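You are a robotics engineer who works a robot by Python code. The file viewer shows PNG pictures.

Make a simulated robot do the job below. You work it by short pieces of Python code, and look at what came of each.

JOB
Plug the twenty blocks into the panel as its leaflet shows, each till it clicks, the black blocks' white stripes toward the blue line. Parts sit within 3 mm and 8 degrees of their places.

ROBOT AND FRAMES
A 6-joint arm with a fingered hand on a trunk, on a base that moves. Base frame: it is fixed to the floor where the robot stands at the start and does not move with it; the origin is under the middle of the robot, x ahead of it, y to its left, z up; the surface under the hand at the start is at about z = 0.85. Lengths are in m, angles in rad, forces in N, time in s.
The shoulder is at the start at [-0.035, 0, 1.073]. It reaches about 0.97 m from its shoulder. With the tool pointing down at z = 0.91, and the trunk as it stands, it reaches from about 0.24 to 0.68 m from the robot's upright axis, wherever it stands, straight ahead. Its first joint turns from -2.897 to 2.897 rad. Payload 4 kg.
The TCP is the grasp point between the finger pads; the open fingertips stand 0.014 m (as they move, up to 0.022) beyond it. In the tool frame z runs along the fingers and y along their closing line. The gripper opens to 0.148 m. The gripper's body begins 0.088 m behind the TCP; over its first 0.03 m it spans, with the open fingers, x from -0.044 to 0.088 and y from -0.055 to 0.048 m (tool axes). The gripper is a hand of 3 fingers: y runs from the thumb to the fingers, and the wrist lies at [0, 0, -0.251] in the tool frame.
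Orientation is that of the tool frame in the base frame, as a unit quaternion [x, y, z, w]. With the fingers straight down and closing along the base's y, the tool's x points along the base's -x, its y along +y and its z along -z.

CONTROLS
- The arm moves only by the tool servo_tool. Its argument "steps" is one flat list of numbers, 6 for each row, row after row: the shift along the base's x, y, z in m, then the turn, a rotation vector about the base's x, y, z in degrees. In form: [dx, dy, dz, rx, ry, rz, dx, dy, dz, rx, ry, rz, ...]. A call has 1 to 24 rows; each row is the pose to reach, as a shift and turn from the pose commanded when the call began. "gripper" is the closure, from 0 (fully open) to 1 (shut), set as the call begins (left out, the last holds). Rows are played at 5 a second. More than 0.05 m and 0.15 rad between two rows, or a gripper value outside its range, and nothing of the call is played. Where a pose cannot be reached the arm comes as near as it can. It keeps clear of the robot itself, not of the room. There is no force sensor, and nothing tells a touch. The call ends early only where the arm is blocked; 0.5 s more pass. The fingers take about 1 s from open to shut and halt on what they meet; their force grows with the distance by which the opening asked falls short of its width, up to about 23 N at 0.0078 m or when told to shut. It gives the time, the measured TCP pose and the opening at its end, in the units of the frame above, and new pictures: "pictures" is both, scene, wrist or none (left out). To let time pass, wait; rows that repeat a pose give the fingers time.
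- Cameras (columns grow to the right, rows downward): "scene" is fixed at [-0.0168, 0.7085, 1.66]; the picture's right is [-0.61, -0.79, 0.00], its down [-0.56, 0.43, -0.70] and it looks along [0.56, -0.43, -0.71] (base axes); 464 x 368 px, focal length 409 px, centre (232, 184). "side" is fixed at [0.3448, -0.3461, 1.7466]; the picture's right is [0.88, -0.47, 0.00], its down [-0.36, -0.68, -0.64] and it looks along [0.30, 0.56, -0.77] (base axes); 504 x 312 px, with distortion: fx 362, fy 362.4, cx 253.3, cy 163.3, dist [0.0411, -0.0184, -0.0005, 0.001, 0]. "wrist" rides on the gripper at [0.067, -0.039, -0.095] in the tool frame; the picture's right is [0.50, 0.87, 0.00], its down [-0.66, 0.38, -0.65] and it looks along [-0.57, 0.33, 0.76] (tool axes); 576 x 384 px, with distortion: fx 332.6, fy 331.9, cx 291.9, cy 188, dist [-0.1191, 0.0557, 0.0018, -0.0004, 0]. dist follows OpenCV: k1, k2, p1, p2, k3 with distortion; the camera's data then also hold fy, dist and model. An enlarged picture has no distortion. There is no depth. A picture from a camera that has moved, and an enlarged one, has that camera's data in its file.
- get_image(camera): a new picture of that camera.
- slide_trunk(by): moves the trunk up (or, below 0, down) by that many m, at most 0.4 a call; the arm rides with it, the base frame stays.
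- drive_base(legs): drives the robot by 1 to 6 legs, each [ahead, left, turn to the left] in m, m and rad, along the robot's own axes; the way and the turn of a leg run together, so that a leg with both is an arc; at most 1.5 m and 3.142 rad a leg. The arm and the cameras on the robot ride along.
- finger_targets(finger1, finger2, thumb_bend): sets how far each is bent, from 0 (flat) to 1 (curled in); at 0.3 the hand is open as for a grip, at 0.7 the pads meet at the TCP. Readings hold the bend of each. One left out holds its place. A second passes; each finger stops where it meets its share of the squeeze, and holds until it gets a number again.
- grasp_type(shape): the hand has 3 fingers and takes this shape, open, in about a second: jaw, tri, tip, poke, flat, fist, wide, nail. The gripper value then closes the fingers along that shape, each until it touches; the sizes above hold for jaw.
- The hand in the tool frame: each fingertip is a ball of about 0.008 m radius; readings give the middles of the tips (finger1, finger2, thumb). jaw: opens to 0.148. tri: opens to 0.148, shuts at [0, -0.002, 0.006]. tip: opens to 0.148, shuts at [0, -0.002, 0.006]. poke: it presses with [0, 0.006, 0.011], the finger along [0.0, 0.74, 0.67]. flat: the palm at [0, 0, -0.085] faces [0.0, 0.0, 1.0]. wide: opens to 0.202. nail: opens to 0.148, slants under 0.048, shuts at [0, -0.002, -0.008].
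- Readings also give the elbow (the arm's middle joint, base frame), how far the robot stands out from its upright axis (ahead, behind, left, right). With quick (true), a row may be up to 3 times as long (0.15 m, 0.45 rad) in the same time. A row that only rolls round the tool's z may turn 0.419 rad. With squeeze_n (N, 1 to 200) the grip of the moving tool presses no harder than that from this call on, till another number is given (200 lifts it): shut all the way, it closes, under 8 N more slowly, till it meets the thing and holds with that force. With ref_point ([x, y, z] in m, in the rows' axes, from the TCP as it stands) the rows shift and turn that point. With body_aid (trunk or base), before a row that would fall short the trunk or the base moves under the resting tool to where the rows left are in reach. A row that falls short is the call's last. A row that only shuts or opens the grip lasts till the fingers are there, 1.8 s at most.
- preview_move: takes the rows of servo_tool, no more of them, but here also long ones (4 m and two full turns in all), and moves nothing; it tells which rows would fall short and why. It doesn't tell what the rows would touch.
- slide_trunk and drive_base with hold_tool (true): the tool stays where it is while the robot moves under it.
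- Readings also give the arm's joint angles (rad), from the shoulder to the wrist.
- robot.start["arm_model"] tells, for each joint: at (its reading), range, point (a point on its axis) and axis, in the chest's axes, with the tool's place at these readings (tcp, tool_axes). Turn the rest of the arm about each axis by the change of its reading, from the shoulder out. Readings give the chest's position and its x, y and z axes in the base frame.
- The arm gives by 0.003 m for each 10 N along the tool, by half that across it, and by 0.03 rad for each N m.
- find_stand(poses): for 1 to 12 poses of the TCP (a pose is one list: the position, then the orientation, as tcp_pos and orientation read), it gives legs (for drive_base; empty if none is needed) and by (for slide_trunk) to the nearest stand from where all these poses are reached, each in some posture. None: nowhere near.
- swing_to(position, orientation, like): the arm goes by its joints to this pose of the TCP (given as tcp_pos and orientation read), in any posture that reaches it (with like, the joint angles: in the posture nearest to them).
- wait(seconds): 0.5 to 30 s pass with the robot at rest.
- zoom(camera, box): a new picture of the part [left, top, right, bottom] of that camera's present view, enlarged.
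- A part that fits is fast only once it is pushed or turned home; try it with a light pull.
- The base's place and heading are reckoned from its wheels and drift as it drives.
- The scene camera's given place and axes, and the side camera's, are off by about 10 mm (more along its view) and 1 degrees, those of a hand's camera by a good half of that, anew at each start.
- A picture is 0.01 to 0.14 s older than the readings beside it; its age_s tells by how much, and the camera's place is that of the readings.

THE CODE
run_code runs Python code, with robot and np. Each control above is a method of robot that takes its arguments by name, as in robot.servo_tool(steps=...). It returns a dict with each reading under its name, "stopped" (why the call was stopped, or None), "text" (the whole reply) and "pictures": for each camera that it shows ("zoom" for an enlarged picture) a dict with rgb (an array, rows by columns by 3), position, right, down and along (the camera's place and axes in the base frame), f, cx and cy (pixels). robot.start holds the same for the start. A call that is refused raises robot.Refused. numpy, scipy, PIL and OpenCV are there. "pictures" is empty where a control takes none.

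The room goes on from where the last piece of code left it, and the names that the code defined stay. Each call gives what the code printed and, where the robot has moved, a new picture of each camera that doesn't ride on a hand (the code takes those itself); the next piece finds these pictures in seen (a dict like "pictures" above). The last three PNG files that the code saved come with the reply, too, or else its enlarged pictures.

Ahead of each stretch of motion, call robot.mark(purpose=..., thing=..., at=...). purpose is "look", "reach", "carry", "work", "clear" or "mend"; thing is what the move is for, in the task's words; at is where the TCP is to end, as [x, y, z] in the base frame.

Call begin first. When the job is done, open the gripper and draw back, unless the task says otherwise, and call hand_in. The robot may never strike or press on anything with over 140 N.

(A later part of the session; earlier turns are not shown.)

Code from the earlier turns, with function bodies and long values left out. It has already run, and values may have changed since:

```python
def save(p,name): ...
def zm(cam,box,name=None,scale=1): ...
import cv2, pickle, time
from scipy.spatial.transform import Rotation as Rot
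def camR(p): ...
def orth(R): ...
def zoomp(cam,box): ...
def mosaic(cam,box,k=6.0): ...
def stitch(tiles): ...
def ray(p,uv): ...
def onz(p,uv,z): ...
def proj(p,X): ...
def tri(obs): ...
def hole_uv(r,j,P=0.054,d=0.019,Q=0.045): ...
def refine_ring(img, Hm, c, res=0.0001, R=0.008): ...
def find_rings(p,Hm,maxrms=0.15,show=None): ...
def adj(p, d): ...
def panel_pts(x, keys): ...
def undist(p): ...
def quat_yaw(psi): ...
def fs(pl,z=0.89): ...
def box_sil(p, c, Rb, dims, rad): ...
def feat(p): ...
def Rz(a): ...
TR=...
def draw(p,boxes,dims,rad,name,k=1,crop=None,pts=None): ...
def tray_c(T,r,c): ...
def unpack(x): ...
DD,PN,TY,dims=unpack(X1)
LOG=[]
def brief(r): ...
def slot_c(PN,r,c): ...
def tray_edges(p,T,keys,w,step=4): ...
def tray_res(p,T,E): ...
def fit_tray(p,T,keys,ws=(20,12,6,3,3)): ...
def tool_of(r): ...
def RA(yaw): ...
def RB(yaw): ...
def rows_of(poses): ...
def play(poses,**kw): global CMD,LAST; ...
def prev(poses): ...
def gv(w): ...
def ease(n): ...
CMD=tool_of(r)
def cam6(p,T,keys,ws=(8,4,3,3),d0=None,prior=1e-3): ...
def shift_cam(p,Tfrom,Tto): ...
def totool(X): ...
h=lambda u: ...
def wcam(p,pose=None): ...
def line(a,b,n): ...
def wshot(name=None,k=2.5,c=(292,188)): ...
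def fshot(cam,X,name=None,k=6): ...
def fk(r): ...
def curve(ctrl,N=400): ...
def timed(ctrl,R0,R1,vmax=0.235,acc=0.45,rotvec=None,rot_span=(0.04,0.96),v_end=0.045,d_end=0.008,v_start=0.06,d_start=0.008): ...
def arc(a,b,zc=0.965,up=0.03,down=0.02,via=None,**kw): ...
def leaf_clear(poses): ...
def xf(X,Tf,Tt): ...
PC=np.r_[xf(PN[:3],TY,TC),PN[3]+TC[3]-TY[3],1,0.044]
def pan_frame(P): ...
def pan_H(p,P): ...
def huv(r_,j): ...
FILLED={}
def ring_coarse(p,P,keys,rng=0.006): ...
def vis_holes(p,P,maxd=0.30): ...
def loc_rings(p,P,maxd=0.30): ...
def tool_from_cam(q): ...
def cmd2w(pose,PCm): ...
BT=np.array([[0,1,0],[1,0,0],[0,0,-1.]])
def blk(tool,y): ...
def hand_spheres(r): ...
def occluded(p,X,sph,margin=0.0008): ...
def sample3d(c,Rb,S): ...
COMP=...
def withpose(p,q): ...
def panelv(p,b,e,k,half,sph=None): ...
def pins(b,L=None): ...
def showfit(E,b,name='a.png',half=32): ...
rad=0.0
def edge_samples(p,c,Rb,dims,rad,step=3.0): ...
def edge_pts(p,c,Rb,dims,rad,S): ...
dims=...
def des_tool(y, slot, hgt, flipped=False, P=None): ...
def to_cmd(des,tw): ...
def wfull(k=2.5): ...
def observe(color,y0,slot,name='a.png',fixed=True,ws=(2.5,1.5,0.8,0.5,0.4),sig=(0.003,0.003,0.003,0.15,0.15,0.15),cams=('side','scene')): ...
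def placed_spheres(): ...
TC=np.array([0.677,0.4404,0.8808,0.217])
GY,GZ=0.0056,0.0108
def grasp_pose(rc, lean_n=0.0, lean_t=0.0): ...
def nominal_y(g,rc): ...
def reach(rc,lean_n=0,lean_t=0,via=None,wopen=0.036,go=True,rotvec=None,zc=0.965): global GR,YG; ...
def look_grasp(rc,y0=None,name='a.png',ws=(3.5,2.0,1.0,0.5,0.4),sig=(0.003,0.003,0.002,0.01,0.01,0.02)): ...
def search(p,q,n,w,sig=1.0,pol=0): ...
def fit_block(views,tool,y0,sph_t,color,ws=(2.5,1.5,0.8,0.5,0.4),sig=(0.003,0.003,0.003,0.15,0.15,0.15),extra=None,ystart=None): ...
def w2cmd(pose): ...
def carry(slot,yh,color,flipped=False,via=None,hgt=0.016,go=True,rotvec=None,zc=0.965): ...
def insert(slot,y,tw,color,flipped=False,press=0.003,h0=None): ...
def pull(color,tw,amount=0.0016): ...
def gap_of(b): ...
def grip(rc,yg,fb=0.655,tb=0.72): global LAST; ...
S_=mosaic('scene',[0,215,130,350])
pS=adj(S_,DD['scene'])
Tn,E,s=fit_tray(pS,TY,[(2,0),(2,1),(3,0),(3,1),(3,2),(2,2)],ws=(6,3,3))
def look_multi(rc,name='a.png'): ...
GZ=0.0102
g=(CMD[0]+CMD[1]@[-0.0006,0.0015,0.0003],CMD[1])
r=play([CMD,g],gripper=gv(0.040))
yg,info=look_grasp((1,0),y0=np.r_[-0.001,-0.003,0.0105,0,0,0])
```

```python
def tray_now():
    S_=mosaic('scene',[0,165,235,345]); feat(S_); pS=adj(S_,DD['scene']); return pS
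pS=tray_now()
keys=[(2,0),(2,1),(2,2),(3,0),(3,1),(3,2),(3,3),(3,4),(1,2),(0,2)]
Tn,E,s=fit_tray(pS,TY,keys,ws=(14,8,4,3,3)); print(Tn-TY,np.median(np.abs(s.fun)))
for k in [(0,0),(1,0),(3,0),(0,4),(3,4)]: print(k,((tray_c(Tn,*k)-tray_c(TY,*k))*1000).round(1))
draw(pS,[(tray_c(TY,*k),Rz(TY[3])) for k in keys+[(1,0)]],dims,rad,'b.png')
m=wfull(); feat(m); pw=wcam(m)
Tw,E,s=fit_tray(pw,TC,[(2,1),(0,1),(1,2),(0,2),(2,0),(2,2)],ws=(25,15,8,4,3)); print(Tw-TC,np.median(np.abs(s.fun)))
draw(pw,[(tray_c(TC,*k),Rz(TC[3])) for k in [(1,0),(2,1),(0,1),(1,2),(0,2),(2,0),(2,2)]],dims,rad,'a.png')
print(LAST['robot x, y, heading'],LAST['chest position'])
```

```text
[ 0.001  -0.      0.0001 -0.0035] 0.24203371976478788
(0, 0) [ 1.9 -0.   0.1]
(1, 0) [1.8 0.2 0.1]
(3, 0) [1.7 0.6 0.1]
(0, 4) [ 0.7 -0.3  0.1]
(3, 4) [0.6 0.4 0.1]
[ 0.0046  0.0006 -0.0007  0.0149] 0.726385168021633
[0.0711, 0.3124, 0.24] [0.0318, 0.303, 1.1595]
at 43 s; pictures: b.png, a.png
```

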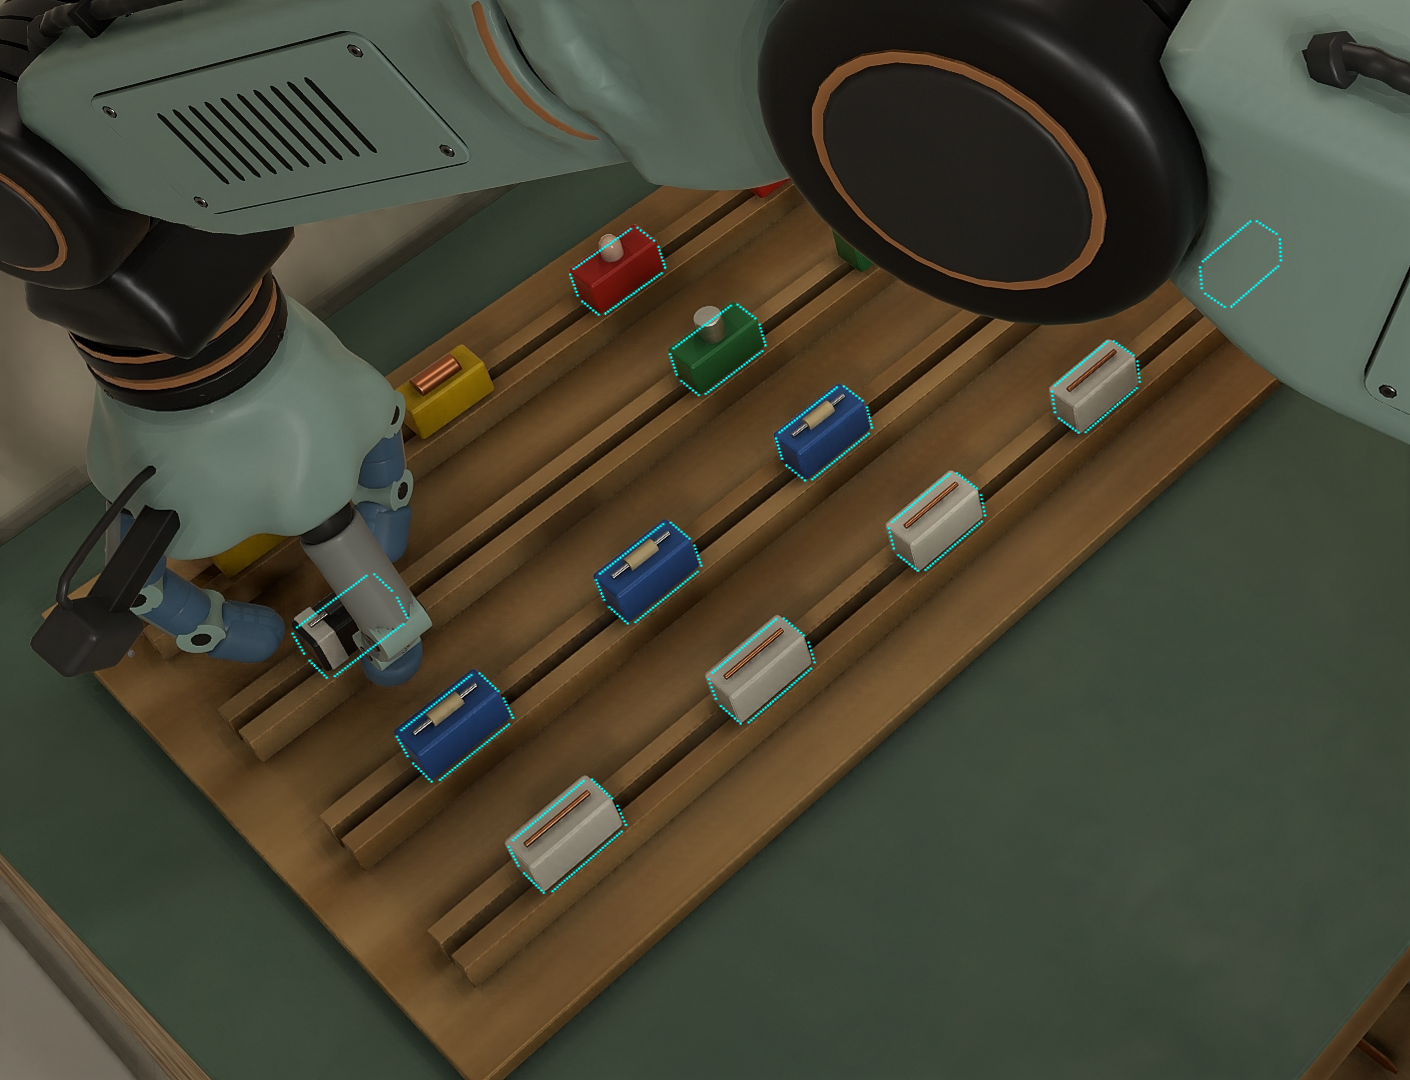

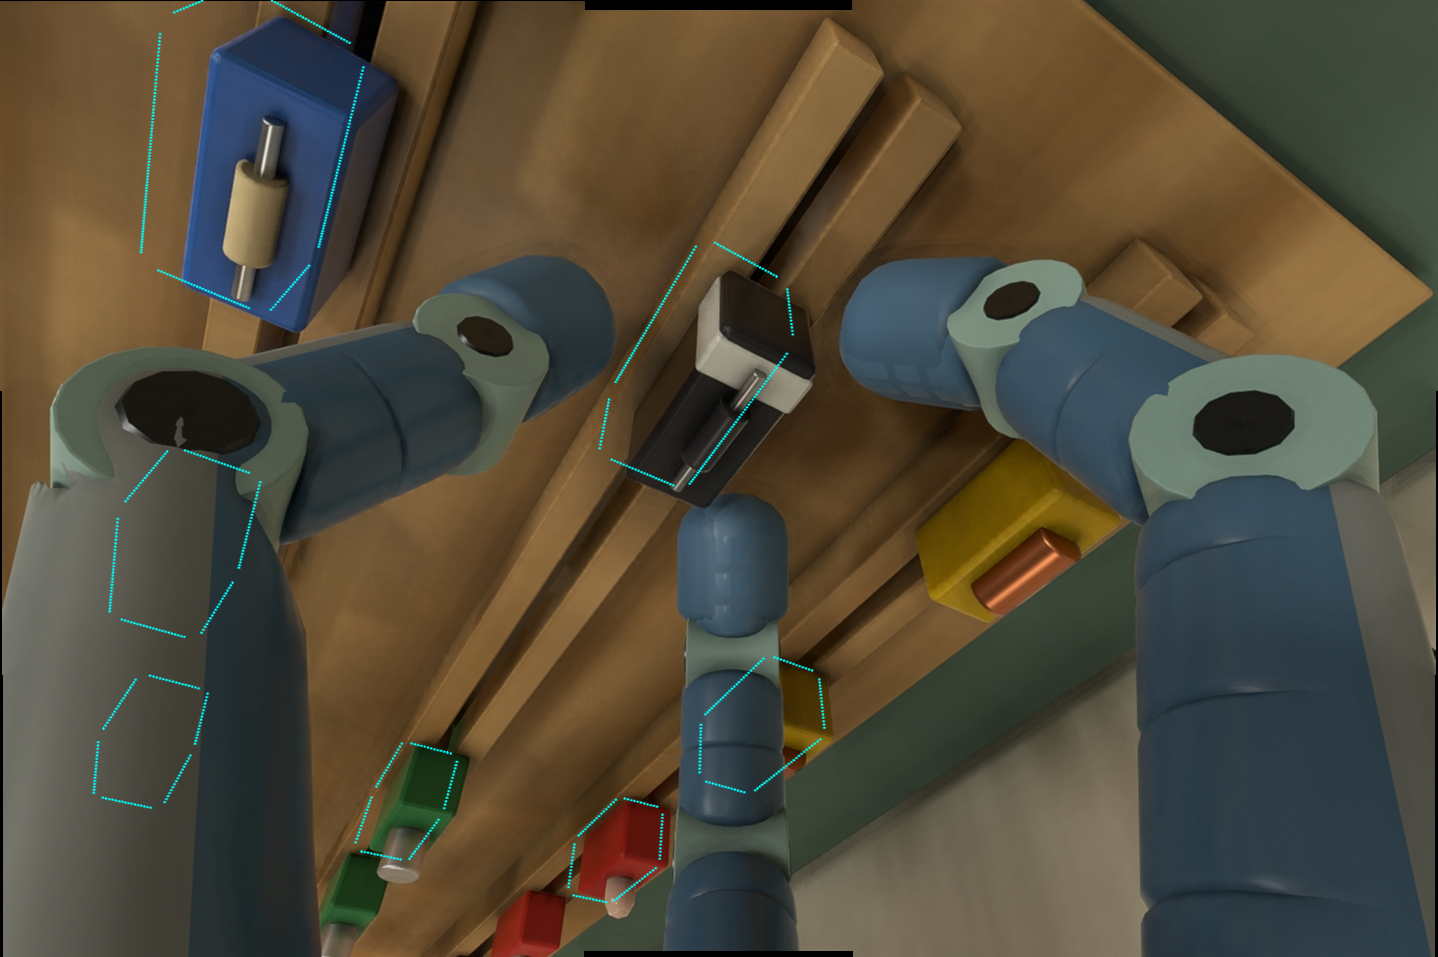

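```python
robot.mark(purpose='mend',thing='black block',at=CMD[0].tolist())
g=(CMD[0]+CMD[1]@(yg[:3]-[0,-0.0045,0.0102]),CMD[1])
r=play([g]); brief(r)
yg,info=look_grasp((1,0),y0=np.r_[0,-0.004,0.0102,0,0,0])
if abs(yg[1]+0.0045)<0.0016 and abs(yg[0])<0.0016:
    r=play([CMD],gripper=gv(0.018)); brief(r); print(r['fingertips'])
    yh,sc=look_multi((1,0))
```

```text
t 43.3 stop None tcp [0.6311, 0.688, 0.888] q [0.627, 0.779, -0.001, 0.002] w 0.0412 bend [0.59, 0.59, 0.59]
 block in tool [ 1.41 -5.29  8.95] [-0.6 -0.5  0.1] want [-0.  -5.6 10.2] [(148, 139, 0.05)] fk-cmd [-2.3 -1.1 -2.1]
t 44.6 stop None tcp [0.631, 0.6893, 0.8892] q [0.627, 0.779, -0.001, 0.001] w 0.0257 bend [0.71, 0.71, 0.63]
[[0.0062, 0.0075, -0.0002], [-0.0056, 0.0068, -0.0006], [-0.0011, -0.0191, 0.0036]]
 held [ 1.27 -4.78  6.56] [-0.4 -0.1  0.3] [(60, 51, 0.02)] fk-cmd [-2.9  0.2 -1.3]
at 45 s; pictures: scene, side, a.png
```

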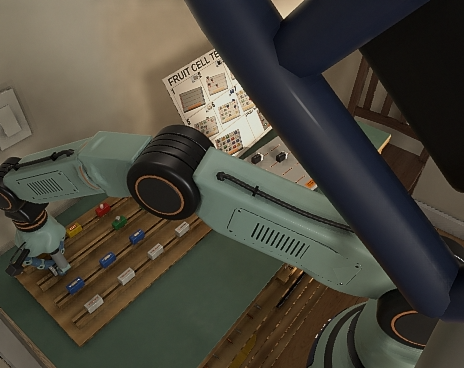

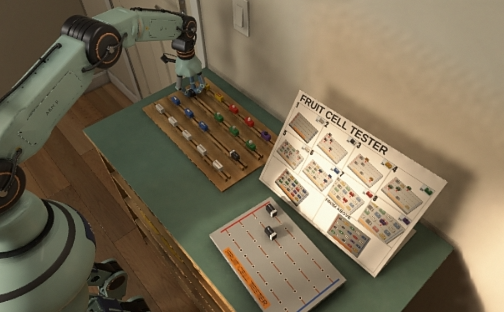

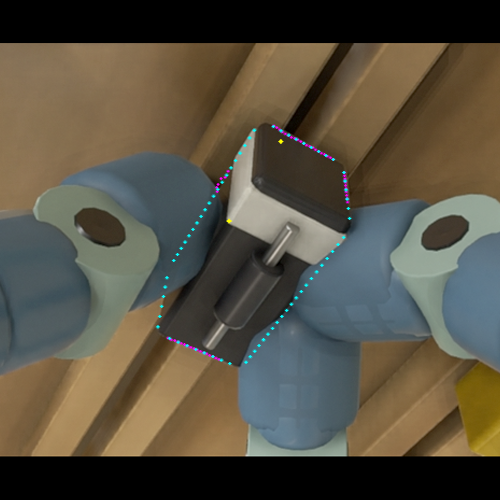

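```python
class Spin:
    def __init__(s,R0,R1,sign):
        s.R0=R0; M=R1@R0.T; a=np.arctan2(M[1,0]-M[0,1],M[0,0]+M[1,1])
        if a*sign<0: a+=sign*2*np.pi
        s.a=a; s.rest=Rot.from_matrix(R1@(Rz(a)@R0).T).as_rotvec(); s.ang=abs(a)*0.68
    def __call__(s,w): return Rot.from_rotvec(s.rest*w).as_matrix()@Rz(s.a*w)@s.R0
def steps_of(poses):
    P=[CMD]+list(poses); return max(np.linalg.norm(a[0]-b[0]) for a,b in zip(P,P[1:])),max(np.linalg.norm(Rot.from_matrix(a[1]@b[1].T).as_rotvec()) for a,b in zip(P,P[1:]))
yc=yh.copy(); yc[3:]=0
g=w2cmd(des_tool(yc,(3,2),0.018,True))
poses=arc(CMD,g,up=0.04,down=0.03,rotvec=Spin(CMD[1],g[1],-1),rot_span=(0.005,0.995),acc=0.4)
print(len(poses),steps_of(poses),leaf_clear(poses),prev(poses))
print(np.array([np.r_[p,np.degrees(np.arctan2(R[1,1],R[0,1]))] for p,R in poses]))
```

```text
23 (np.float64(0.04634828454801508), np.float64(0.20304367186244232)) 0.1013720136423901 would fall short: row 20, 21, 22, 23 (row 20: joint 6 at its end (1 is at the shoulder); short by 0.007 m and 0.942 rad; another posture of the arm reaches the last pose; with body_aid the robot looks for a place from which the rows are in reach)
[[   0.6331    0.6883    0.8982   12.4332]
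 [   0.6329    0.6871    0.9187   12.4332]
 [   0.6309    0.6758    0.9441   10.9529]
 [   0.6258    0.6472    0.9572    5.7965]
 [   0.6181    0.6032    0.9628   -3.3911]
 [   0.61      0.5577    0.9652  -14.3546]
 [   0.6023    0.514     0.9665  -25.9877]
 [   0.5952    0.4734    0.9673  -37.6212]
 [   0.5883    0.4347    0.9678  -49.2547]
 [   0.5817    0.3972    0.9681  -60.8882]
 [   0.5752    0.3604    0.9682  -72.5217]
 [   0.5688    0.3239    0.9682  -84.1552]
 [   0.5623    0.2872    0.9681  -95.7887]
 [   0.5558    0.25      0.9678 -107.4222]
 [   0.549     0.2116    0.9674 -119.0557]
 [   0.5419    0.1716    0.9667 -130.6892]
 [   0.5344    0.1289    0.9656 -142.3227]
 [   0.5264    0.0834    0.9636 -153.5916]
 [   0.5184    0.0381    0.9596 -163.4504]
 [   0.5122    0.0031    0.9511 -169.9547]
 [   0.5096   -0.0119    0.9344 -172.1206]
 [   0.5093   -0.0135    0.919  -172.1206]
 [   0.5093   -0.0135    0.9117 -172.1206]]
at 45 s; pictures: scene, side
```

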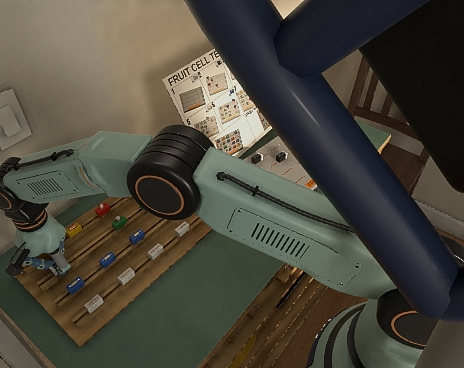

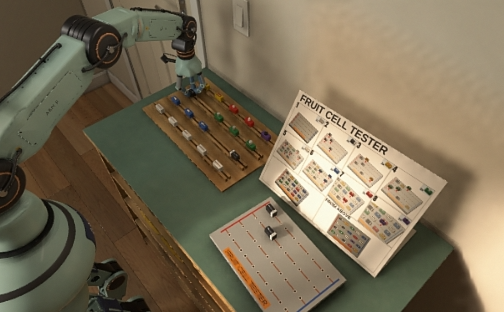

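```python
def rows_of(poses):
    out=[]; last=np.zeros(3)
    for p,R in poses:
        v=Rot.from_matrix(R@CMD[1].T).as_rotvec(); a=np.linalg.norm(v)
        if a>2.0:
            v2=v*(a-2*np.pi)/a
            if np.linalg.norm(v2-last)<np.linalg.norm(v-last): v=v2
        last=v; out+=list(p-CMD[0])+list(np.degrees(v))
    return [float(v) for v in out]
pv=prev(poses); print(pv); assert pv.startswith('every')
robot.mark(purpose='carry',thing='black block',at=g[0].tolist())
r=play(poses,quick=True); brief(r); print(r['fingertips'],r['joint angles'],((fk(r)[0]-CMD[0])*1000).round(1))
tw,y,b=observe('black',yh,(3,2),'b.png')
```

```text
every row is in reach
t 49.7 stop None tcp [0.5054, -0.0155, 0.9098] q [0.753, -0.657, 0.002, -0.001] w 0.0247 bend [0.71, 0.71, 0.63]
[[0.0061, 0.0069, 0.0007], [-0.0056, 0.0068, -0.0006], [0.0001, -0.0188, 0.0053]] [0.871, 0.731, 0.0, 1.621, 0.105, 0.73, 2.297] [-2.4 -2.5 -0.9]
rings 7 0.02 tool-cmd mm [ 1.19 -2.24 -0.59] deg [ 0.01 -0.14 -0.12]
 in hand [ 1.76 -4.9   6.62] [-3.5  0.6  0.3] [(58, 56, 0.01), (9, 9, 0.0), (35, 1, 0.49)] pins-holes [[0.26, -3.09, 5.3], [0.12, -3.1, 5.51]] gap 17.37 tilt [3.3 1.1]
at 50 s; pictures: scene, side, b.png
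```

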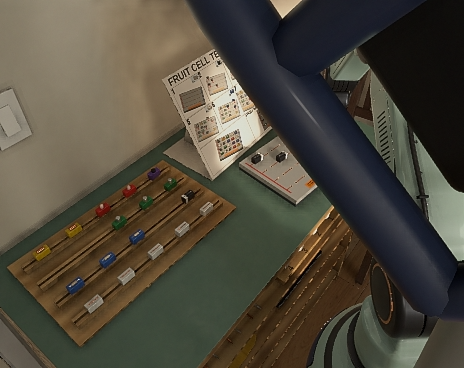

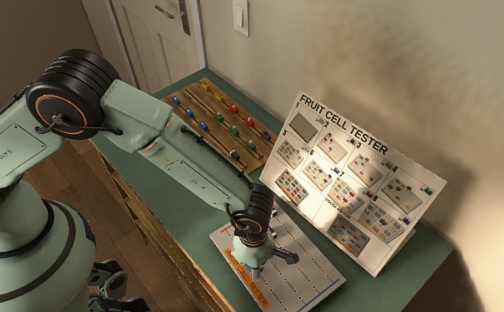

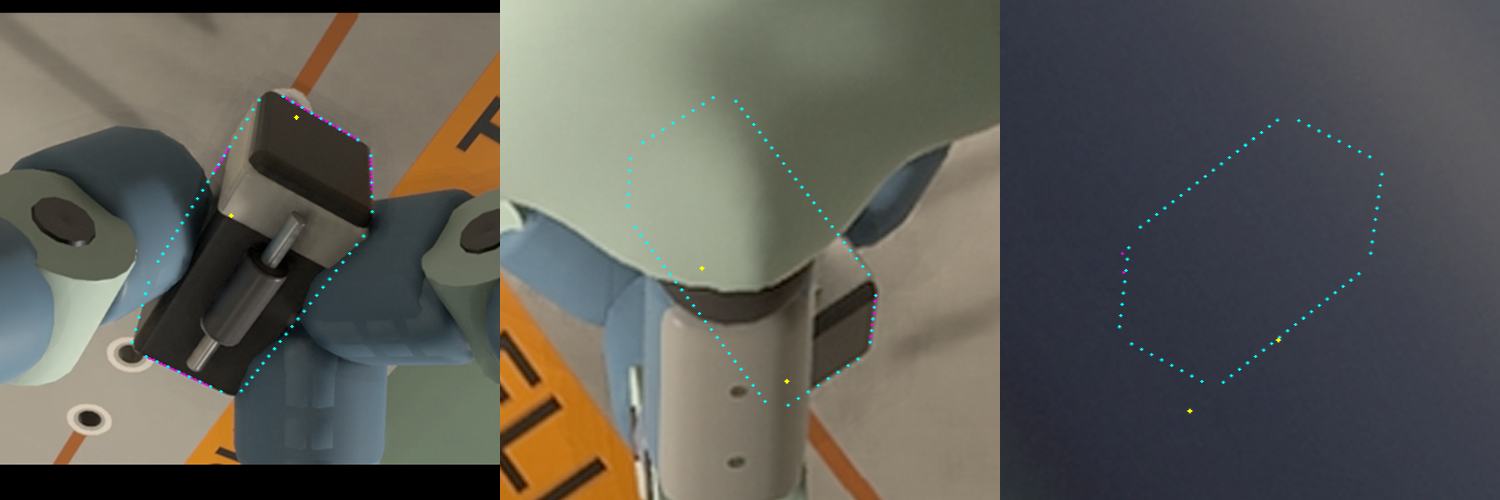

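```python
print(LAST['chest position'],LAST['chest axes'])
r=robot.wait(seconds=0.5); LAST=r; LOG.append(r); print(r['fingertips'],r['joint angles'],((fk(r)[0]-CMD[0])*1000).round(1),r['chest position'],r['chest axes'])
tw,y,b=observe('black',y,(3,2),'b.png',cams=('side',))
for q in LOG[2:]: print(q['time_s'],q['chest position'],q['chest axes'][0],q['chest axes'][1],q['robot x, y, heading'])
```

```text
[0.0317, 0.303, 1.1595] [[0.968, 0.2339, -0.0908], [-0.2348, 0.972, 0.0], [0.0882, 0.0213, 0.9959]]
[[0.0061, 0.0069, 0.0007], [-0.0056, 0.0068, -0.0006], [0.0001, -0.0188, 0.0053]] [0.869, 0.731, 0.0, 1.623, 0.105, 0.73, 2.299] [-2.5 -1.  -1.5] [0.0317, 0.303, 1.1595] [[0.968, 0.2339, -0.0908], [-0.2349, 0.972, 0.0], [0.0883, 0.0213, 0.9959]]
rings 7 0.02 tool-cmd mm [ 1.39 -1.68 -0.66] deg [-0.04 -0.19 -0.07]
 in hand [ 1.72 -4.84  6.71] [-3.5  0.4  0.2] [(58, 56, 0.0), (9, 9, 0.01)] pins-holes [[0.39, -2.43, 5.17], [0.3, -2.44, 5.32]] gap 17.21 tilt [3.3 0.9]
7.9 [0.0336, 0.3043, 1.1619] [0.9681, 0.2339, -0.0899] [-0.2349, 0.972, 0.0] [0.0711, 0.3124, 0.24]
11.6 [0.0308, 0.3043, 1.1606] [0.968, 0.2339, -0.0908] [-0.2349, 0.972, 0.0] [0.071, 0.3124, 0.24]
12.8 [0.0309, 0.3043, 1.1606] [0.968, 0.2339, -0.0908] [-0.2349, 0.972, 0.0] [0.071, 0.3124, 0.24]
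13.9 [0.0309, 0.3043, 1.1606] [0.968, 0.2339, -0.0909] [-0.2349, 0.972, 0.0] [0.071, 0.3124, 0.24]
16.8 [0.0309, 0.3043, 1.1606] [0.968, 0.2339, -0.0908] [-0.2349, 0.972, 0.0] [0.071, 0.3124, 0.24]
18.0 [0.0309, 0.3044, 1.1606] [0.968, 0.2339, -0.0909] [-0.2349, 0.972, 0.0] [0.071, 0.3124, 0.24]
19.7 [0.0308, 0.3048, 1.1606] [0.968, 0.234, -0.0908] [-0.235, 0.972, -0.0004] [0.0711, 0.3124, 0.24]
20.6 [0.0311, 0.3044, 1.1605] [0.968, 0.2338, -0.0911] [-0.2348, 0.9721, 0.0] [0.071, 0.3123, 0.24]
25.2 [0.0309, 0.3044, 1.1606] [0.968, 0.2339, -0.0908] [-0.2349, 0.972, 0.0] [0.071, 0.3124, 0.24]
26.1 [0.0308, 0.3043, 1.1606] [0.968, 0.2339, -0.0907] [-0.2349, 0.972, 0.0] [0.071, 0.3124, 0.24]
30.2 [0.0309, 0.3043, 1.1606] [0.968, 0.2339, -0.0908] [-0.2349, 0.972, 0.0] [0.071, 0.3124, 0.24]
32.0 [0.0306, 0.3045, 1.1606] [0.968, 0.2339, -0.0905] [-0.2349, 0.972, -0.0003] [0.071, 0.3124, 0.24]
32.7 [0.0309, 0.3042, 1.1605] [0.968, 0.2339, -0.091] [-0.2348, 0.972, 0.0001] [0.071, 0.3123, 0.24]
37.9 [0.031, 0.3044, 1.1606] [0.968, 0.2339, -0.0909] [-0.2349, 0.972, -0.0001] [0.071, 0.3124, 0.24]
38.6 [0.0309, 0.3043, 1.1606] [0.968, 0.2339, -0.0908] [-0.2349, 0.972, 0.0] [0.0711, 0.3124, 0.24]
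39.9 [0.0304, 0.3052, 1.1601] [0.9681, 0.2339, -0.0902] [-0.2349, 0.972, 0.0] [0.071, 0.3124, 0.24]
41.3 [0.0307, 0.3054, 1.1601] [0.968, 0.2339, -0.0905] [-0.2349, 0.972, -0.0001] [0.071, 0.3124, 0.24]
42.6 [0.0318, 0.303, 1.1595] [0.968, 0.2339, -0.0909] [-0.2349, 0.972, 0.0] [0.0711, 0.3124, 0.24]
43.3 [0.0317, 0.303, 1.1595] [0.968, 0.2339, -0.0908] [-0.2349, 0.972, 0.0001] [0.0711, 0.3124, 0.24]
44.6 [0.0316, 0.303, 1.1595] [0.968, 0.2339, -0.0907] [-0.2349, 0.972, 0.0] [0.071, 0.3124, 0.24]
49.7 [0.0317, 0.303, 1.1595] [0.968, 0.2339, -0.0908] [-0.2348, 0.972, 0.0] [0.0711, 0.3124, 0.24]
50.2 [0.0317, 0.303, 1.1595] [0.968, 0.2339, -0.0908] [-0.2349, 0.972, 0.0] [0.071, 0.3124, 0.24]
at 50 s; pictures: scene, side, b.png
```

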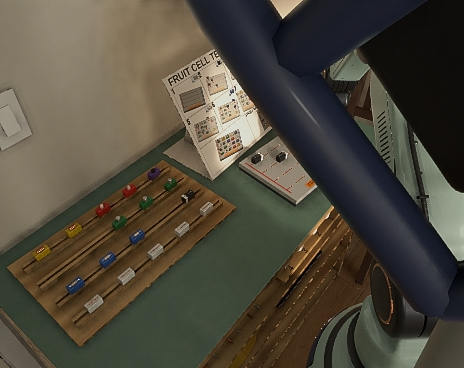

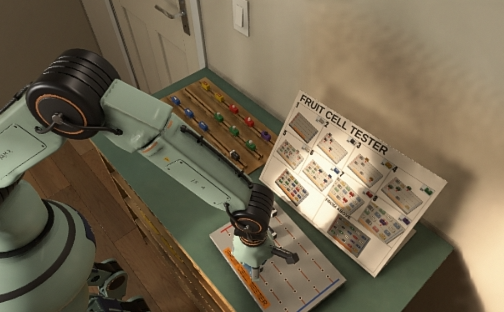

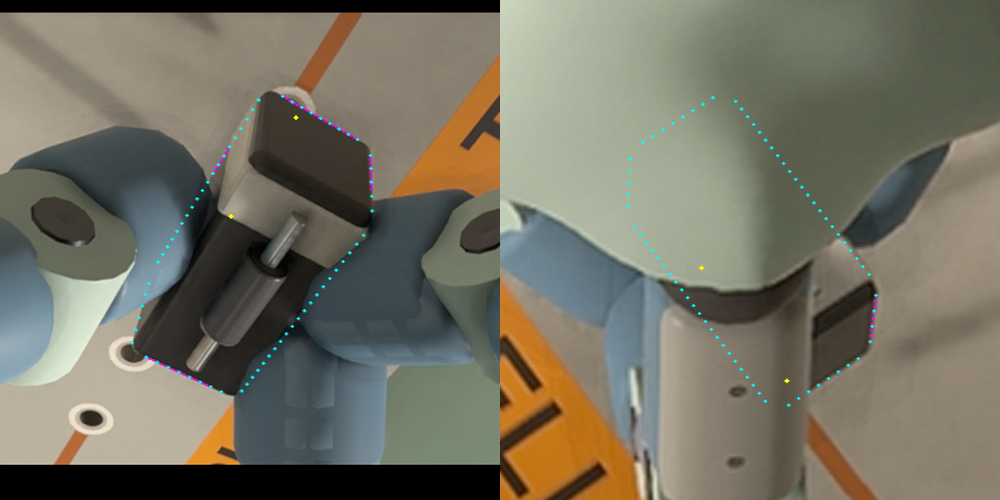

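```python
def approach(slot,y,tw,color,flipped=False,hgt=0.0138,bias=(0,0,0)):
    g=to_cmd(des_tool(y,slot,hgt,flipped),tw); g=(g[0]+np.array(bias),g[1])
    robot.mark(purpose='carry',thing=color+' block',at=g[0].tolist())
    r=play(line(CMD,g,3)); brief(r); print(((fk(r)[0]-CMD[0])*1000).round(1)); return r
approach((3,2),y,tw,'black',True,bias=(0,-0.0007,0))
tw,y,b=observe('black',y,(3,2),'a.png',cams=('side',))
```

```text
t 51.0 stop None tcp [0.505, -0.0119, 0.9076] q [0.756, -0.654, 0.015, -0.024] w 0.0247 bend [0.71, 0.71, 0.63]
[-1.8 -1.7 -1.3]
rings 7 0.02 tool-cmd mm [ 2.   -1.63  0.19] deg [0.05 0.05 0.16]
 in hand [ 1.7  -4.86  6.69] [-3.6  0.6  0. ] [(58, 56, 0.01), (15, 15, 0.01)] pins-holes [[0.41, -0.69, 2.62], [0.55, -0.67, 2.67]] gap 14.64 tilt [0.3 0.2]
at 51 s; pictures: scene, side, a.png
```

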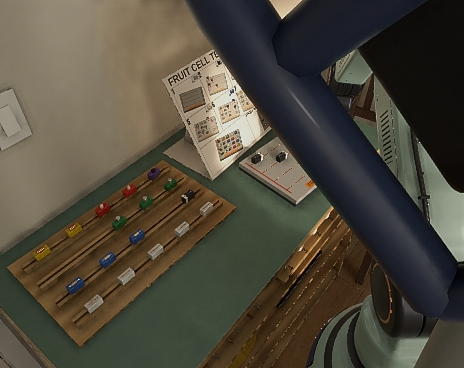

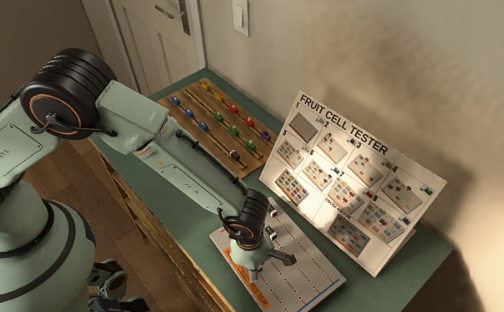

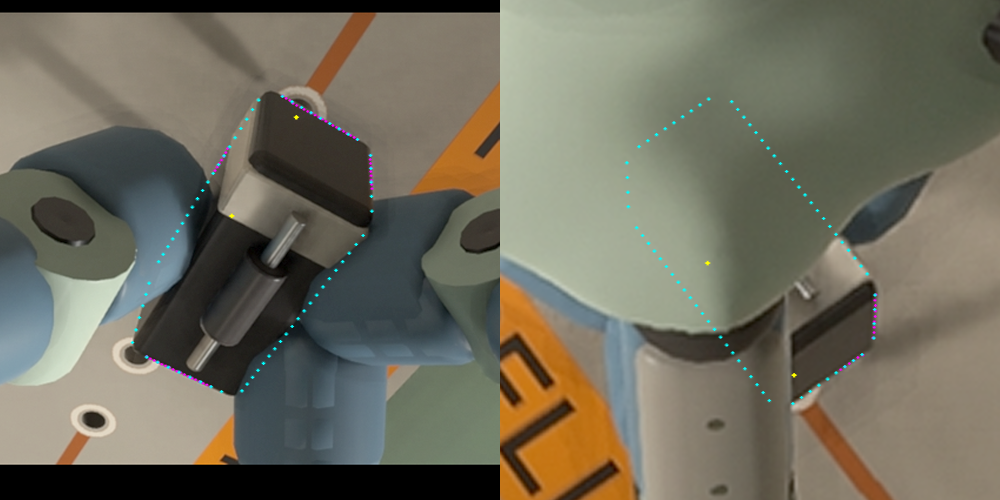

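```python
def insert(slot,y,tw,color,flipped=False,press=0.003):
    gap0=blk(tw,y)[0][2]-0.009-PN[2]
    hs=([gap0-0.0015] if gap0>0.0155 else [])+[0.0133,0.0115,0.008,0.004,0.0005,-press+0.0007,-press]
    seq=[to_cmd(des_tool(y,slot,h_,flipped),tw) for h_ in hs]
    robot.mark(purpose='work',thing=color+' block',at=seq[-1][0].tolist())
    r=play(seq); brief(r); print(r['fingertips'],((fk(r)[0]-CMD[0])*1000).round(1)); return r
def seat(slot,y,tw,color,flipped=False,cams=('side','scene'),**kw):
    dz0=tw[0][2]-cmd2w(CMD,PC)[0][2]
    insert(slot,y,tw,color,flipped)
    tw,y,b=observe(color,y,slot,'a.png',cams=cams,**kw)
    if abs(gap_of(b))<0.0004:
        pull(color,tw,0.0016-dz0); tw,y,b=observe(color,y,slot,'b.png',cams=cams,**kw)
        print('PULL mm',round((dz0-(tw[0][2]-cmd2w(CMD,PC)[0][2]))*1000,2),'gap',round(gap_of(b)*1000,2))
    return tw,y,b
tw,y,b=seat((3,2),y,tw,'black',True,cams=('side',))
```

```text
t 52.6 stop None tcp [0.505, -0.0115, 0.8927] q [0.753, -0.657, 0.019, -0.028] w 0.0247 bend [0.71, 0.72, 0.63]
[[0.005, 0.0079, -0.0003], [-0.0056, 0.0068, -0.0006], [0.0001, -0.0188, 0.0053]] [-1.8 -1.   2.4]
rings 8 0.02 tool-cmd mm [ 2.01 -1.49  2.86] deg [-0.03 -0.19  0.11]
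 in hand [ 3.39 -6.59  4.55] [-1.1  1.3  1.8] [(65, 61, 0.04), (20, 5, 0.43)] pins-holes [[3.2, -1.46, -10.14], [2.56, -1.53, -9.93]] gap 1.94 tilt [-2.9  0.4]
at 53 s; pictures: scene, side, a.png
```

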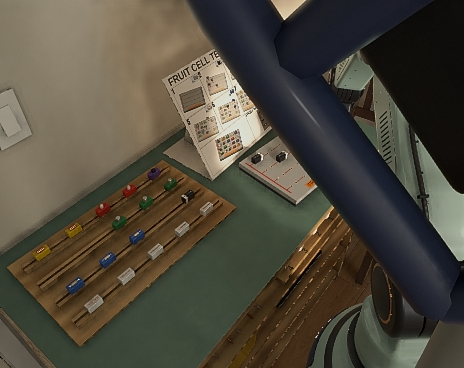

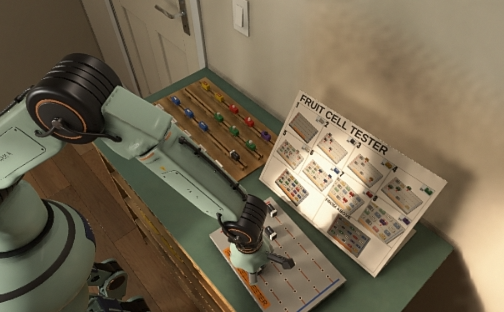

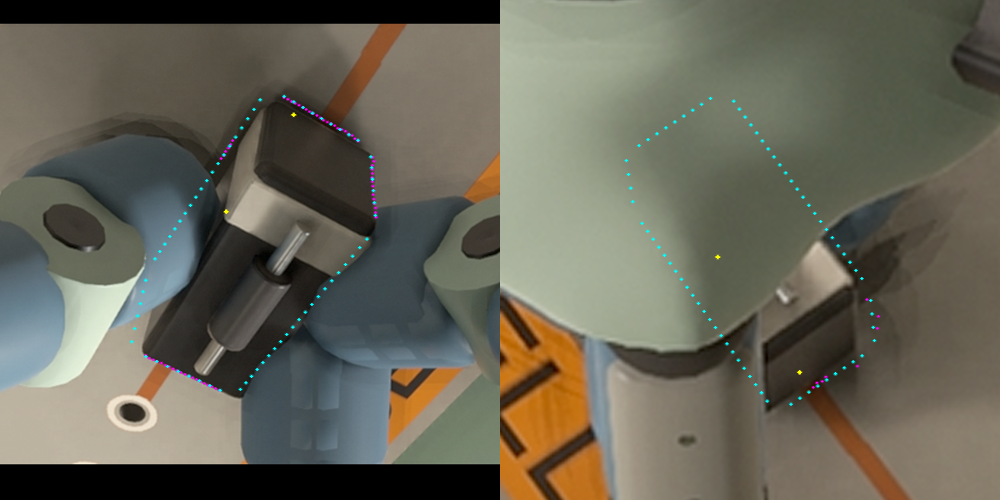

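```python
def y_of(tool,c,Rb): return np.r_[(c-tool[0])@tool[1],Rot.from_matrix(tool[1].T@Rb@BT.T).as_rotvec()]
def seated(color,slot,flipped=False,name='a.png',cams=('side',),yprev=None):
    m=wfull(); p,ob,rms=loc_rings(wcam(m,cmd2w(CMD,PC)),PN); tw=tool_from_cam(p)
    z=withpose(wshot(None,2.5,(285,150)),p); Rb=(RB if flipped else RA)(PN[3])@BT
    c0=slot_c(PN,*slot)+[0,0,0.009]; vs=[z]+[fshot(k,c0) for k in cams]; res=[]
    sp=hand_spheres(LAST); ex=placed_spheres()
    for gp in (0,0.001,0.002,0.0035):
        y0=y_of(tw,c0+[0,0,gp],Rb)
        y,info,E,sd=fit_block(vs,tw,y0,sp,color,ws=(0.6,0.4),sig=(0.00015,0.00015,0.002,0.008,0.008,0.008),extra=ex)
        res.append((sum(i[1] for i in info)/max(1,sum(i[0] for i in info))-info[0][2],y,info,E))
        if res[-1][0]>0.85: break
    sc,y,info,E=max(res,key=lambda a:a[0]); b=blk(tw,y); showfit(E,b,name)
    tp=cmd2w(CMD,PC)
    print('SEAT rings',len(ob),'tool-cmd',((tw[0]-tp[0])*1000).round(2),'in hand',(y[:3]*1000).round(2),np.degrees(y[3:]).round(1),info,'scores',[round(a[0],2) for a in res],'gap',round(gap_of(b)*1000,2),'off',((b[0]-c0)[:2]*1000).round(2))
    return tw,y,b,sc
tw,y,b,sc=seated('black',(3,2),True)
if sc>0.7 and abs(gap_of(b))<0.0004:
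    pull('black',tw,0.0016); tw,y,b,sc=seated('black',(3,2),True,'b.png')
```

```text
SEAT rings 8 tool-cmd [ 2.01 -1.5   2.86] in hand [ 1.61 -4.88  6.56] [-3.7  0.6 -0. ] [(63, 50, 0.04), (17, 11, 0.3)] scores [0.7, 0.72, 0.17, 0.18] gap -0.18 off [0.04 0.21]
t 53.3 stop None tcp [0.5047, -0.0116, 0.8929] q [0.753, -0.658, 0.018, -0.027] w 0.0238 bend [0.71, 0.71, 0.63]
SEAT rings 8 tool-cmd [ 2.13 -1.14 -1.4 ] in hand [ 1.91 -4.71  6.97] [-3.8  0.6 -0.1] [(63, 52, 0.04), (17, 11, 0.3)] scores [0.72, 0.75, 0.14, 0.17] gap -0.2 off [0.06 0.24]
at 53 s; pictures: scene, side, a.png, b.png
```

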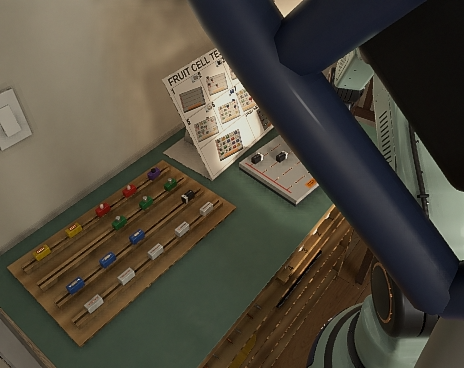

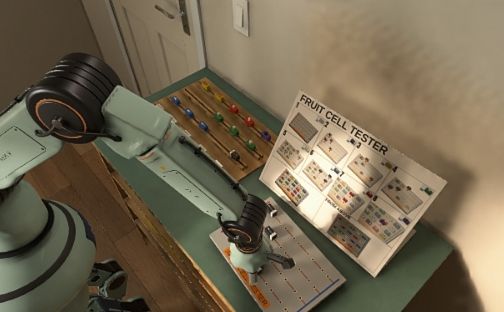

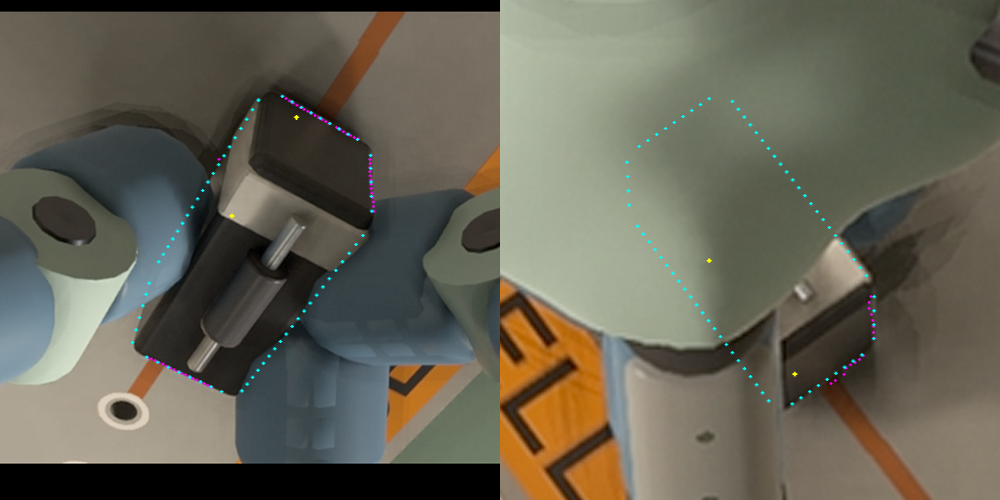

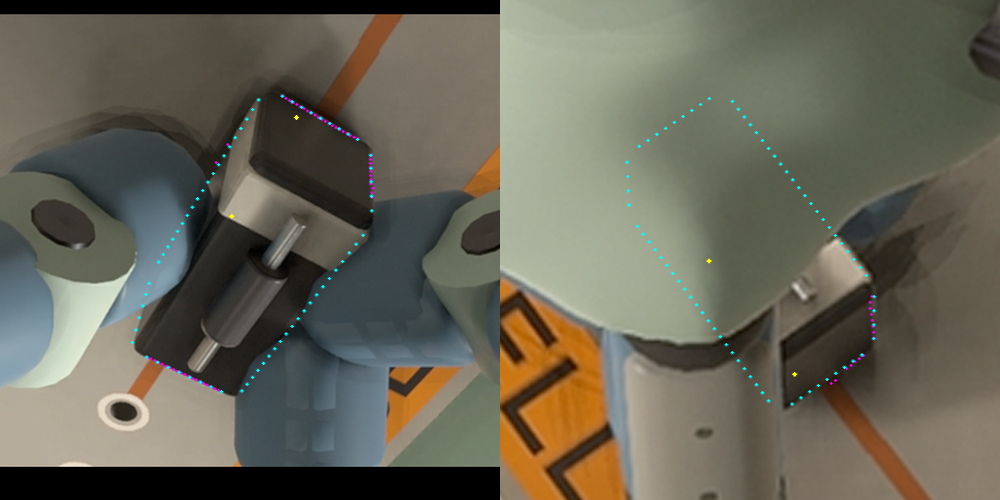

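```python
FILLED[(3,2)]='black'; STRIPE=-1; GZ=0.0104
TC[0]+=0.001; TC[3]-=0.0035
def grasp_pose(rc,lean_n=0.0,lean_t=0.0,B=False):
    Ra=RA(TC[3]); en=Ra[:,1]; et=Ra[:,0]; R0=RB(TC[3]) if B else Ra
    R=Rot.from_rotvec(np.radians(lean_t)*en).as_matrix()@Rot.from_rotvec(-np.radians(lean_n)*et).as_matrix()@R0
    grip=tray_c(TC,*rc)+[0,0,GZ-0.006]
    return grip+R[:,1]*GY-R[:,2]*0.006,R
def nominal_y(g,rc,B=False):
    Rb=(RB if B else RA)(TC[3])@BT
    return y_of(g,tray_c(TC,*rc),Rb)
def reach(rc,lean_n=0,lean_t=0,via=None,wopen=0.038,go=True,spin=0,zc=0.965,B=False,bias=(0,0,0),**kw):
    global GR,YG
    GR=grasp_pose(rc,lean_n,lean_t,B); YG=nominal_y(GR,rc,B); GR=(GR[0]+np.array(bias),GR[1])
    if spin: kw.update(rotvec=Spin(CMD[1],GR[1],spin),rot_span=(0.005,0.995))
    poses=[CMD]+arc(CMD,GR,zc=zc,up=0.045,down=0.045,via=via,**kw)
    lc=leaf_clear(poses); print('rows',len(poses),'leaflet',round(lc,3),np.round(steps_of(poses),3))
    if len(poses)<=24: pv=prev(poses); print(pv)
    if not go: return poses
    assert lc>0.015 and pv.startswith('every')
    robot.mark(purpose='reach',thing=TR[rc[0]][rc[1]]+' block',at=GR[0].tolist())
    r=play(poses,gripper=gv(wopen),**({'quick':True} if steps_of(poses)[1]>0.149 else {})); brief(r); return r
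r=reach((2,4),B=True,wopen=0.042)
yg,info=look_grasp((2,4)); _=fshot('side',slot_c(PN,2,1),'b.png',4); print(r['joint angles'])
```

```text
rows 15 leaflet 0.028 [0.046 0.016]
every row is in reach
t 57.4 stop None tcp [0.6252, 0.3438, 0.8926] q [0.779, -0.627, 0.002, 0.0] w 0.0425 bend [0.59, 0.59, 0.59]
 block in tool [ 3.28 -5.17  9.43] [ 0.5 -0.1 -1.8] want [-0.  -5.6 10.4] [(148, 88, 0.12)] fk-cmd [-2.3  0.6  1.4]
[0.18, 0.761, 0.0, 1.564, 0.023, 0.726, 2.967]
at 57 s; pictures: scene, side, a.png, b.png
```

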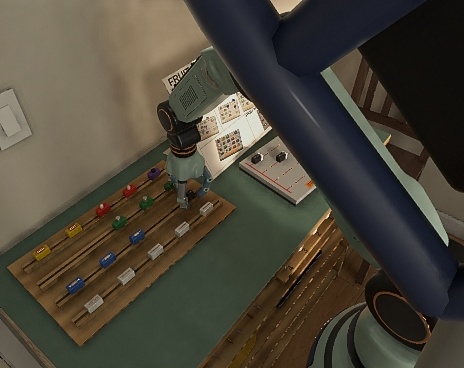

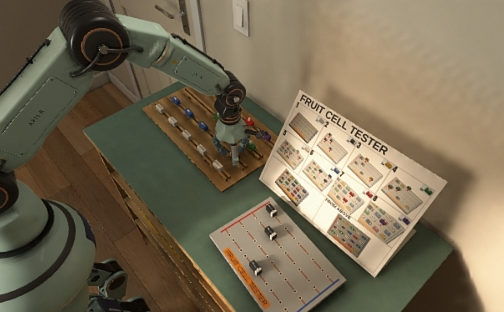

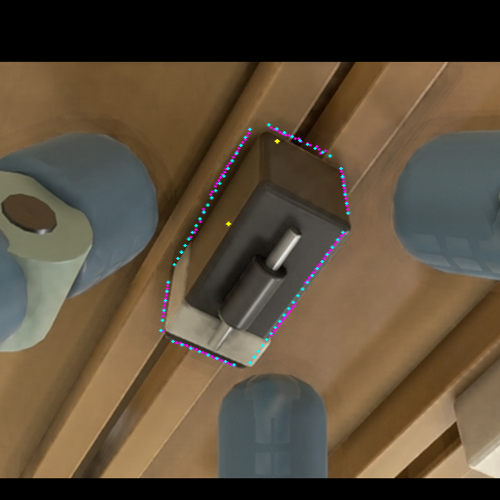

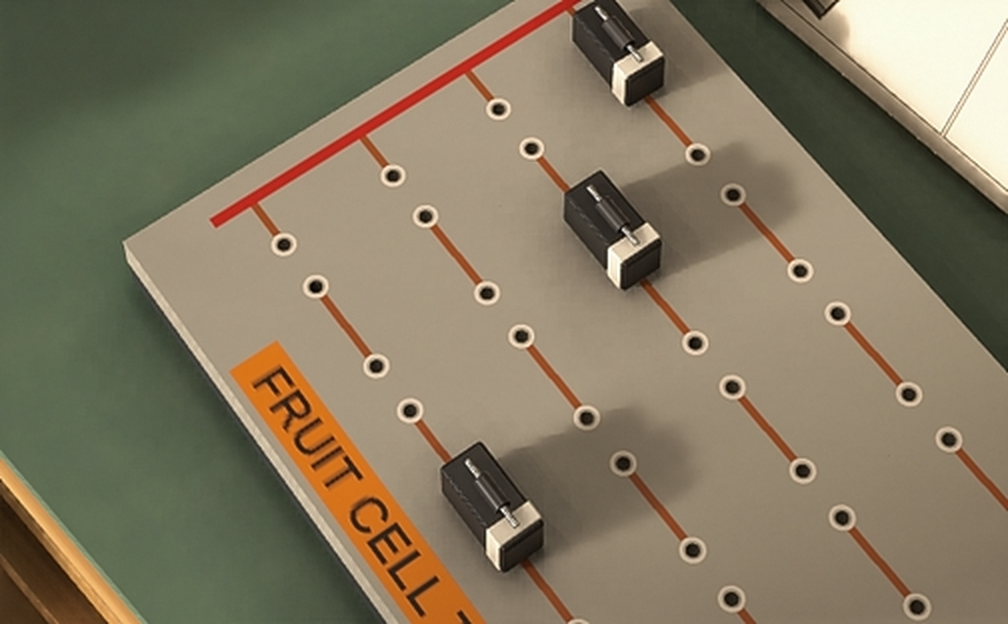

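```python
def look_grasp(rc,name='a.png'):
    z=wcam(wshot(None,2.2,(288,155))); sp=hand_spheres(LAST); col=TR[rc[0]][rc[1]]; res=[]
    for dx,dy,ws in [(0,0.001,(3.5,2,1,.5,.4)),(0,0.001,(2,1,.5,.4))]+[(a,b_,(1.5,.8,.4)) for a in(0,-.002,.002) for b_ in(0,.002,-.002,.004)]:
        ys=YG+[dx,dy,0,0,0,0]
        y,info,E,sd=fit_block([z],CMD,YG,sp,col,ws=ws,sig=(0.004,0.004,0.002,0.006,0.006,0.012),ystart=ys)
        res.append((info[0][1]/info[0][0]-info[0][2],y,info,E))
        if res[-1][0]>0.86: break
    sc,y,info,E=max(res,key=lambda a:a[0]); showfit(E,blk(CMD,y),name,40)
    print(' block in tool',(y[:3]*1000).round(2),np.degrees(y[3:]).round(1),'want',(YG[:3]*1000).round(1),info,'score',round(sc,2),len(res),'fk-cmd',((fk(LAST)[0]-CMD[0])*1000).round(1))
    return y,sc
yg,sc=look_grasp((2,4))
```

```text
block in tool [ 2.41 -5.94  8.4 ] [-0.1 -0.   0.4] want [-0.  -5.6 10.4] [(147, 119, 0.04)] score 0.77 14 fk-cmd [-2.3  0.6  1.4]
at 57 s; pictures: a.png
```

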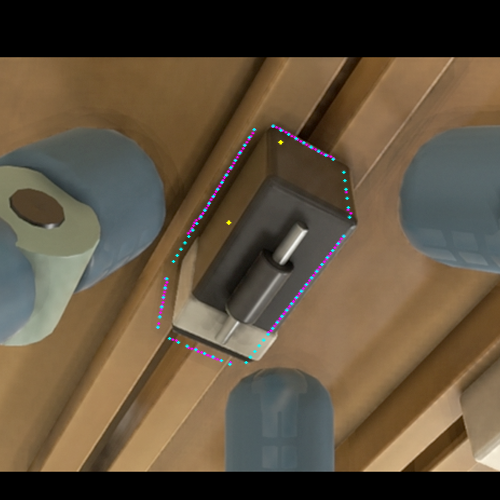

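```python
def grads(p,s=1.0):
    key='gr%.1f'%s
    if key not in p:
        F=feat(p); G=cv2.GaussianBlur(F,(0,0),s)
        p[key]=(cv2.Sobel(G,cv2.CV_32F,1,0,ksize=3)/8,cv2.Sobel(G,cv2.CV_32F,0,1,ksize=3)/8)
    return p[key]
def coarse(p,tool,y0,sph_t,color,rng=(0.005,0.005,0.004),res=0.00025,extra=None,rots=((0,0,0),)):
    sph=np.c_[tool[0]+sph_t[:,:3]@tool[1].T,sph_t[:,3]]
    if extra is not None and len(extra): sph=np.r_[sph,extra]
    ax=[np.arange(-r_,r_+1e-9,res*(2 if i==2 else 1)) for i,r_ in enumerate(rng)]
    Dg=np.stack(np.meshgrid(*ax,indexing='ij'),-1).reshape(-1,3); best=[]
    for rot in rots:
        y1=np.r_[y0[:3],y0[3:]+np.array(rot)]
        c,Rb=blk(tool,y1); ppm=p['f']/((c-p['position'])@p['along'])/1000
        S=edge_samples(p,c,Rb,dims,rad,ppm*1.0); q,n=edge_pts(p,c,Rb,dims,rad,S); X=sample3d(c,Rb,S)
        dq=np.array([ray(p,u) for u in q]); X=p['position']+dq*np.linalg.norm(X-p['position'],axis=1)[:,None]
        cs=np.array(COMP[color]); cs=np.c_[c+cs[:,:3]@Rb.T,cs[:,3]]
        vis=~occluded(p,X,sph,0.0)&~occluded(p,p['position']+dq*3,cs,0.0005); X=X[vis]; n=n[vis]
        Q=((X-p['position'])@camR(p).T)[None]+(Dg@tool[1].T@camR(p).T)[:,None]
        U=(p['f']*Q[...,0]/Q[...,2]+p['cx']).astype(np.float32); Vv=(p['f']*Q[...,1]/Q[...,2]+p['cy']).astype(np.float32)
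        gx,gy=grads(p); sc=[]
        for i in range(0,len(U),30000):
            a=cv2.remap(gx,U[i:i+30000],Vv[i:i+30000],cv2.INTER_LINEAR); b_=cv2.remap(gy,U[i:i+30000],Vv[i:i+30000],cv2.INTER_LINEAR)
            nx=n[None,:,0:1].astype(np.float32); ny=n[None,:,1:2].astype(np.float32)
            gn=np.linalg.norm(a*nx+b_*ny,axis=2); gt=np.linalg.norm(-a*ny+b_*nx,axis=2); g=np.maximum(gn-gt,0)
            sc.append((g/(g+0.025)).mean(1))
        sc=np.concatenate(sc); i=sc.argmax(); best.append((sc[i],np.r_[y1[:3]+Dg[i],y1[3:]]))
    s,y=max(best,key=lambda a:a[0]); return y,s
_search=search
def search(p,q,n,w,sig=1.0,pol=0): return _search(p,q,n,w,sig,0)
def look_grasp(rc,name='a.png'):
    z=wcam(wshot(None,2.2,(288,155))); sp=hand_spheres(LAST); col=TR[rc[0]][rc[1]]
    ys,s0=coarse(z,CMD,YG+[0,0.001,0,0,0,0],sp,col)
    y,info,E,sd=fit_block([z],CMD,YG,sp,col,ws=(0.6,0.4),sig=(0.004,0.004,0.003,0.006,0.006,0.012),ystart=ys)
    sc=info[0][1]/info[0][0]-info[0][2]; showfit(E,blk(CMD,y),name,40)
    print(' block in tool',(y[:3]*1000).round(2),np.degrees(y[3:]).round(1),'want',(YG[:3]*1000).round(1),info,'score',round(float(s0),2),round(sc,2),'fk-cmd',((fk(LAST)[0]-CMD[0])*1000).round(1))
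    return y,sc
t0=time.time(); yg,sc=look_grasp((2,4)); print(time.time()-t0)
```

```text
block in tool [ 0.77 -3.26 12.58] [-0.  -0.1  0.2] want [-0.  -5.6 10.4] [(147, 134, 0.01)] score 0.71 0.9 fk-cmd [-2.3  0.6  1.4]
8.254799842834473
at 57 s; pictures: a.png
```

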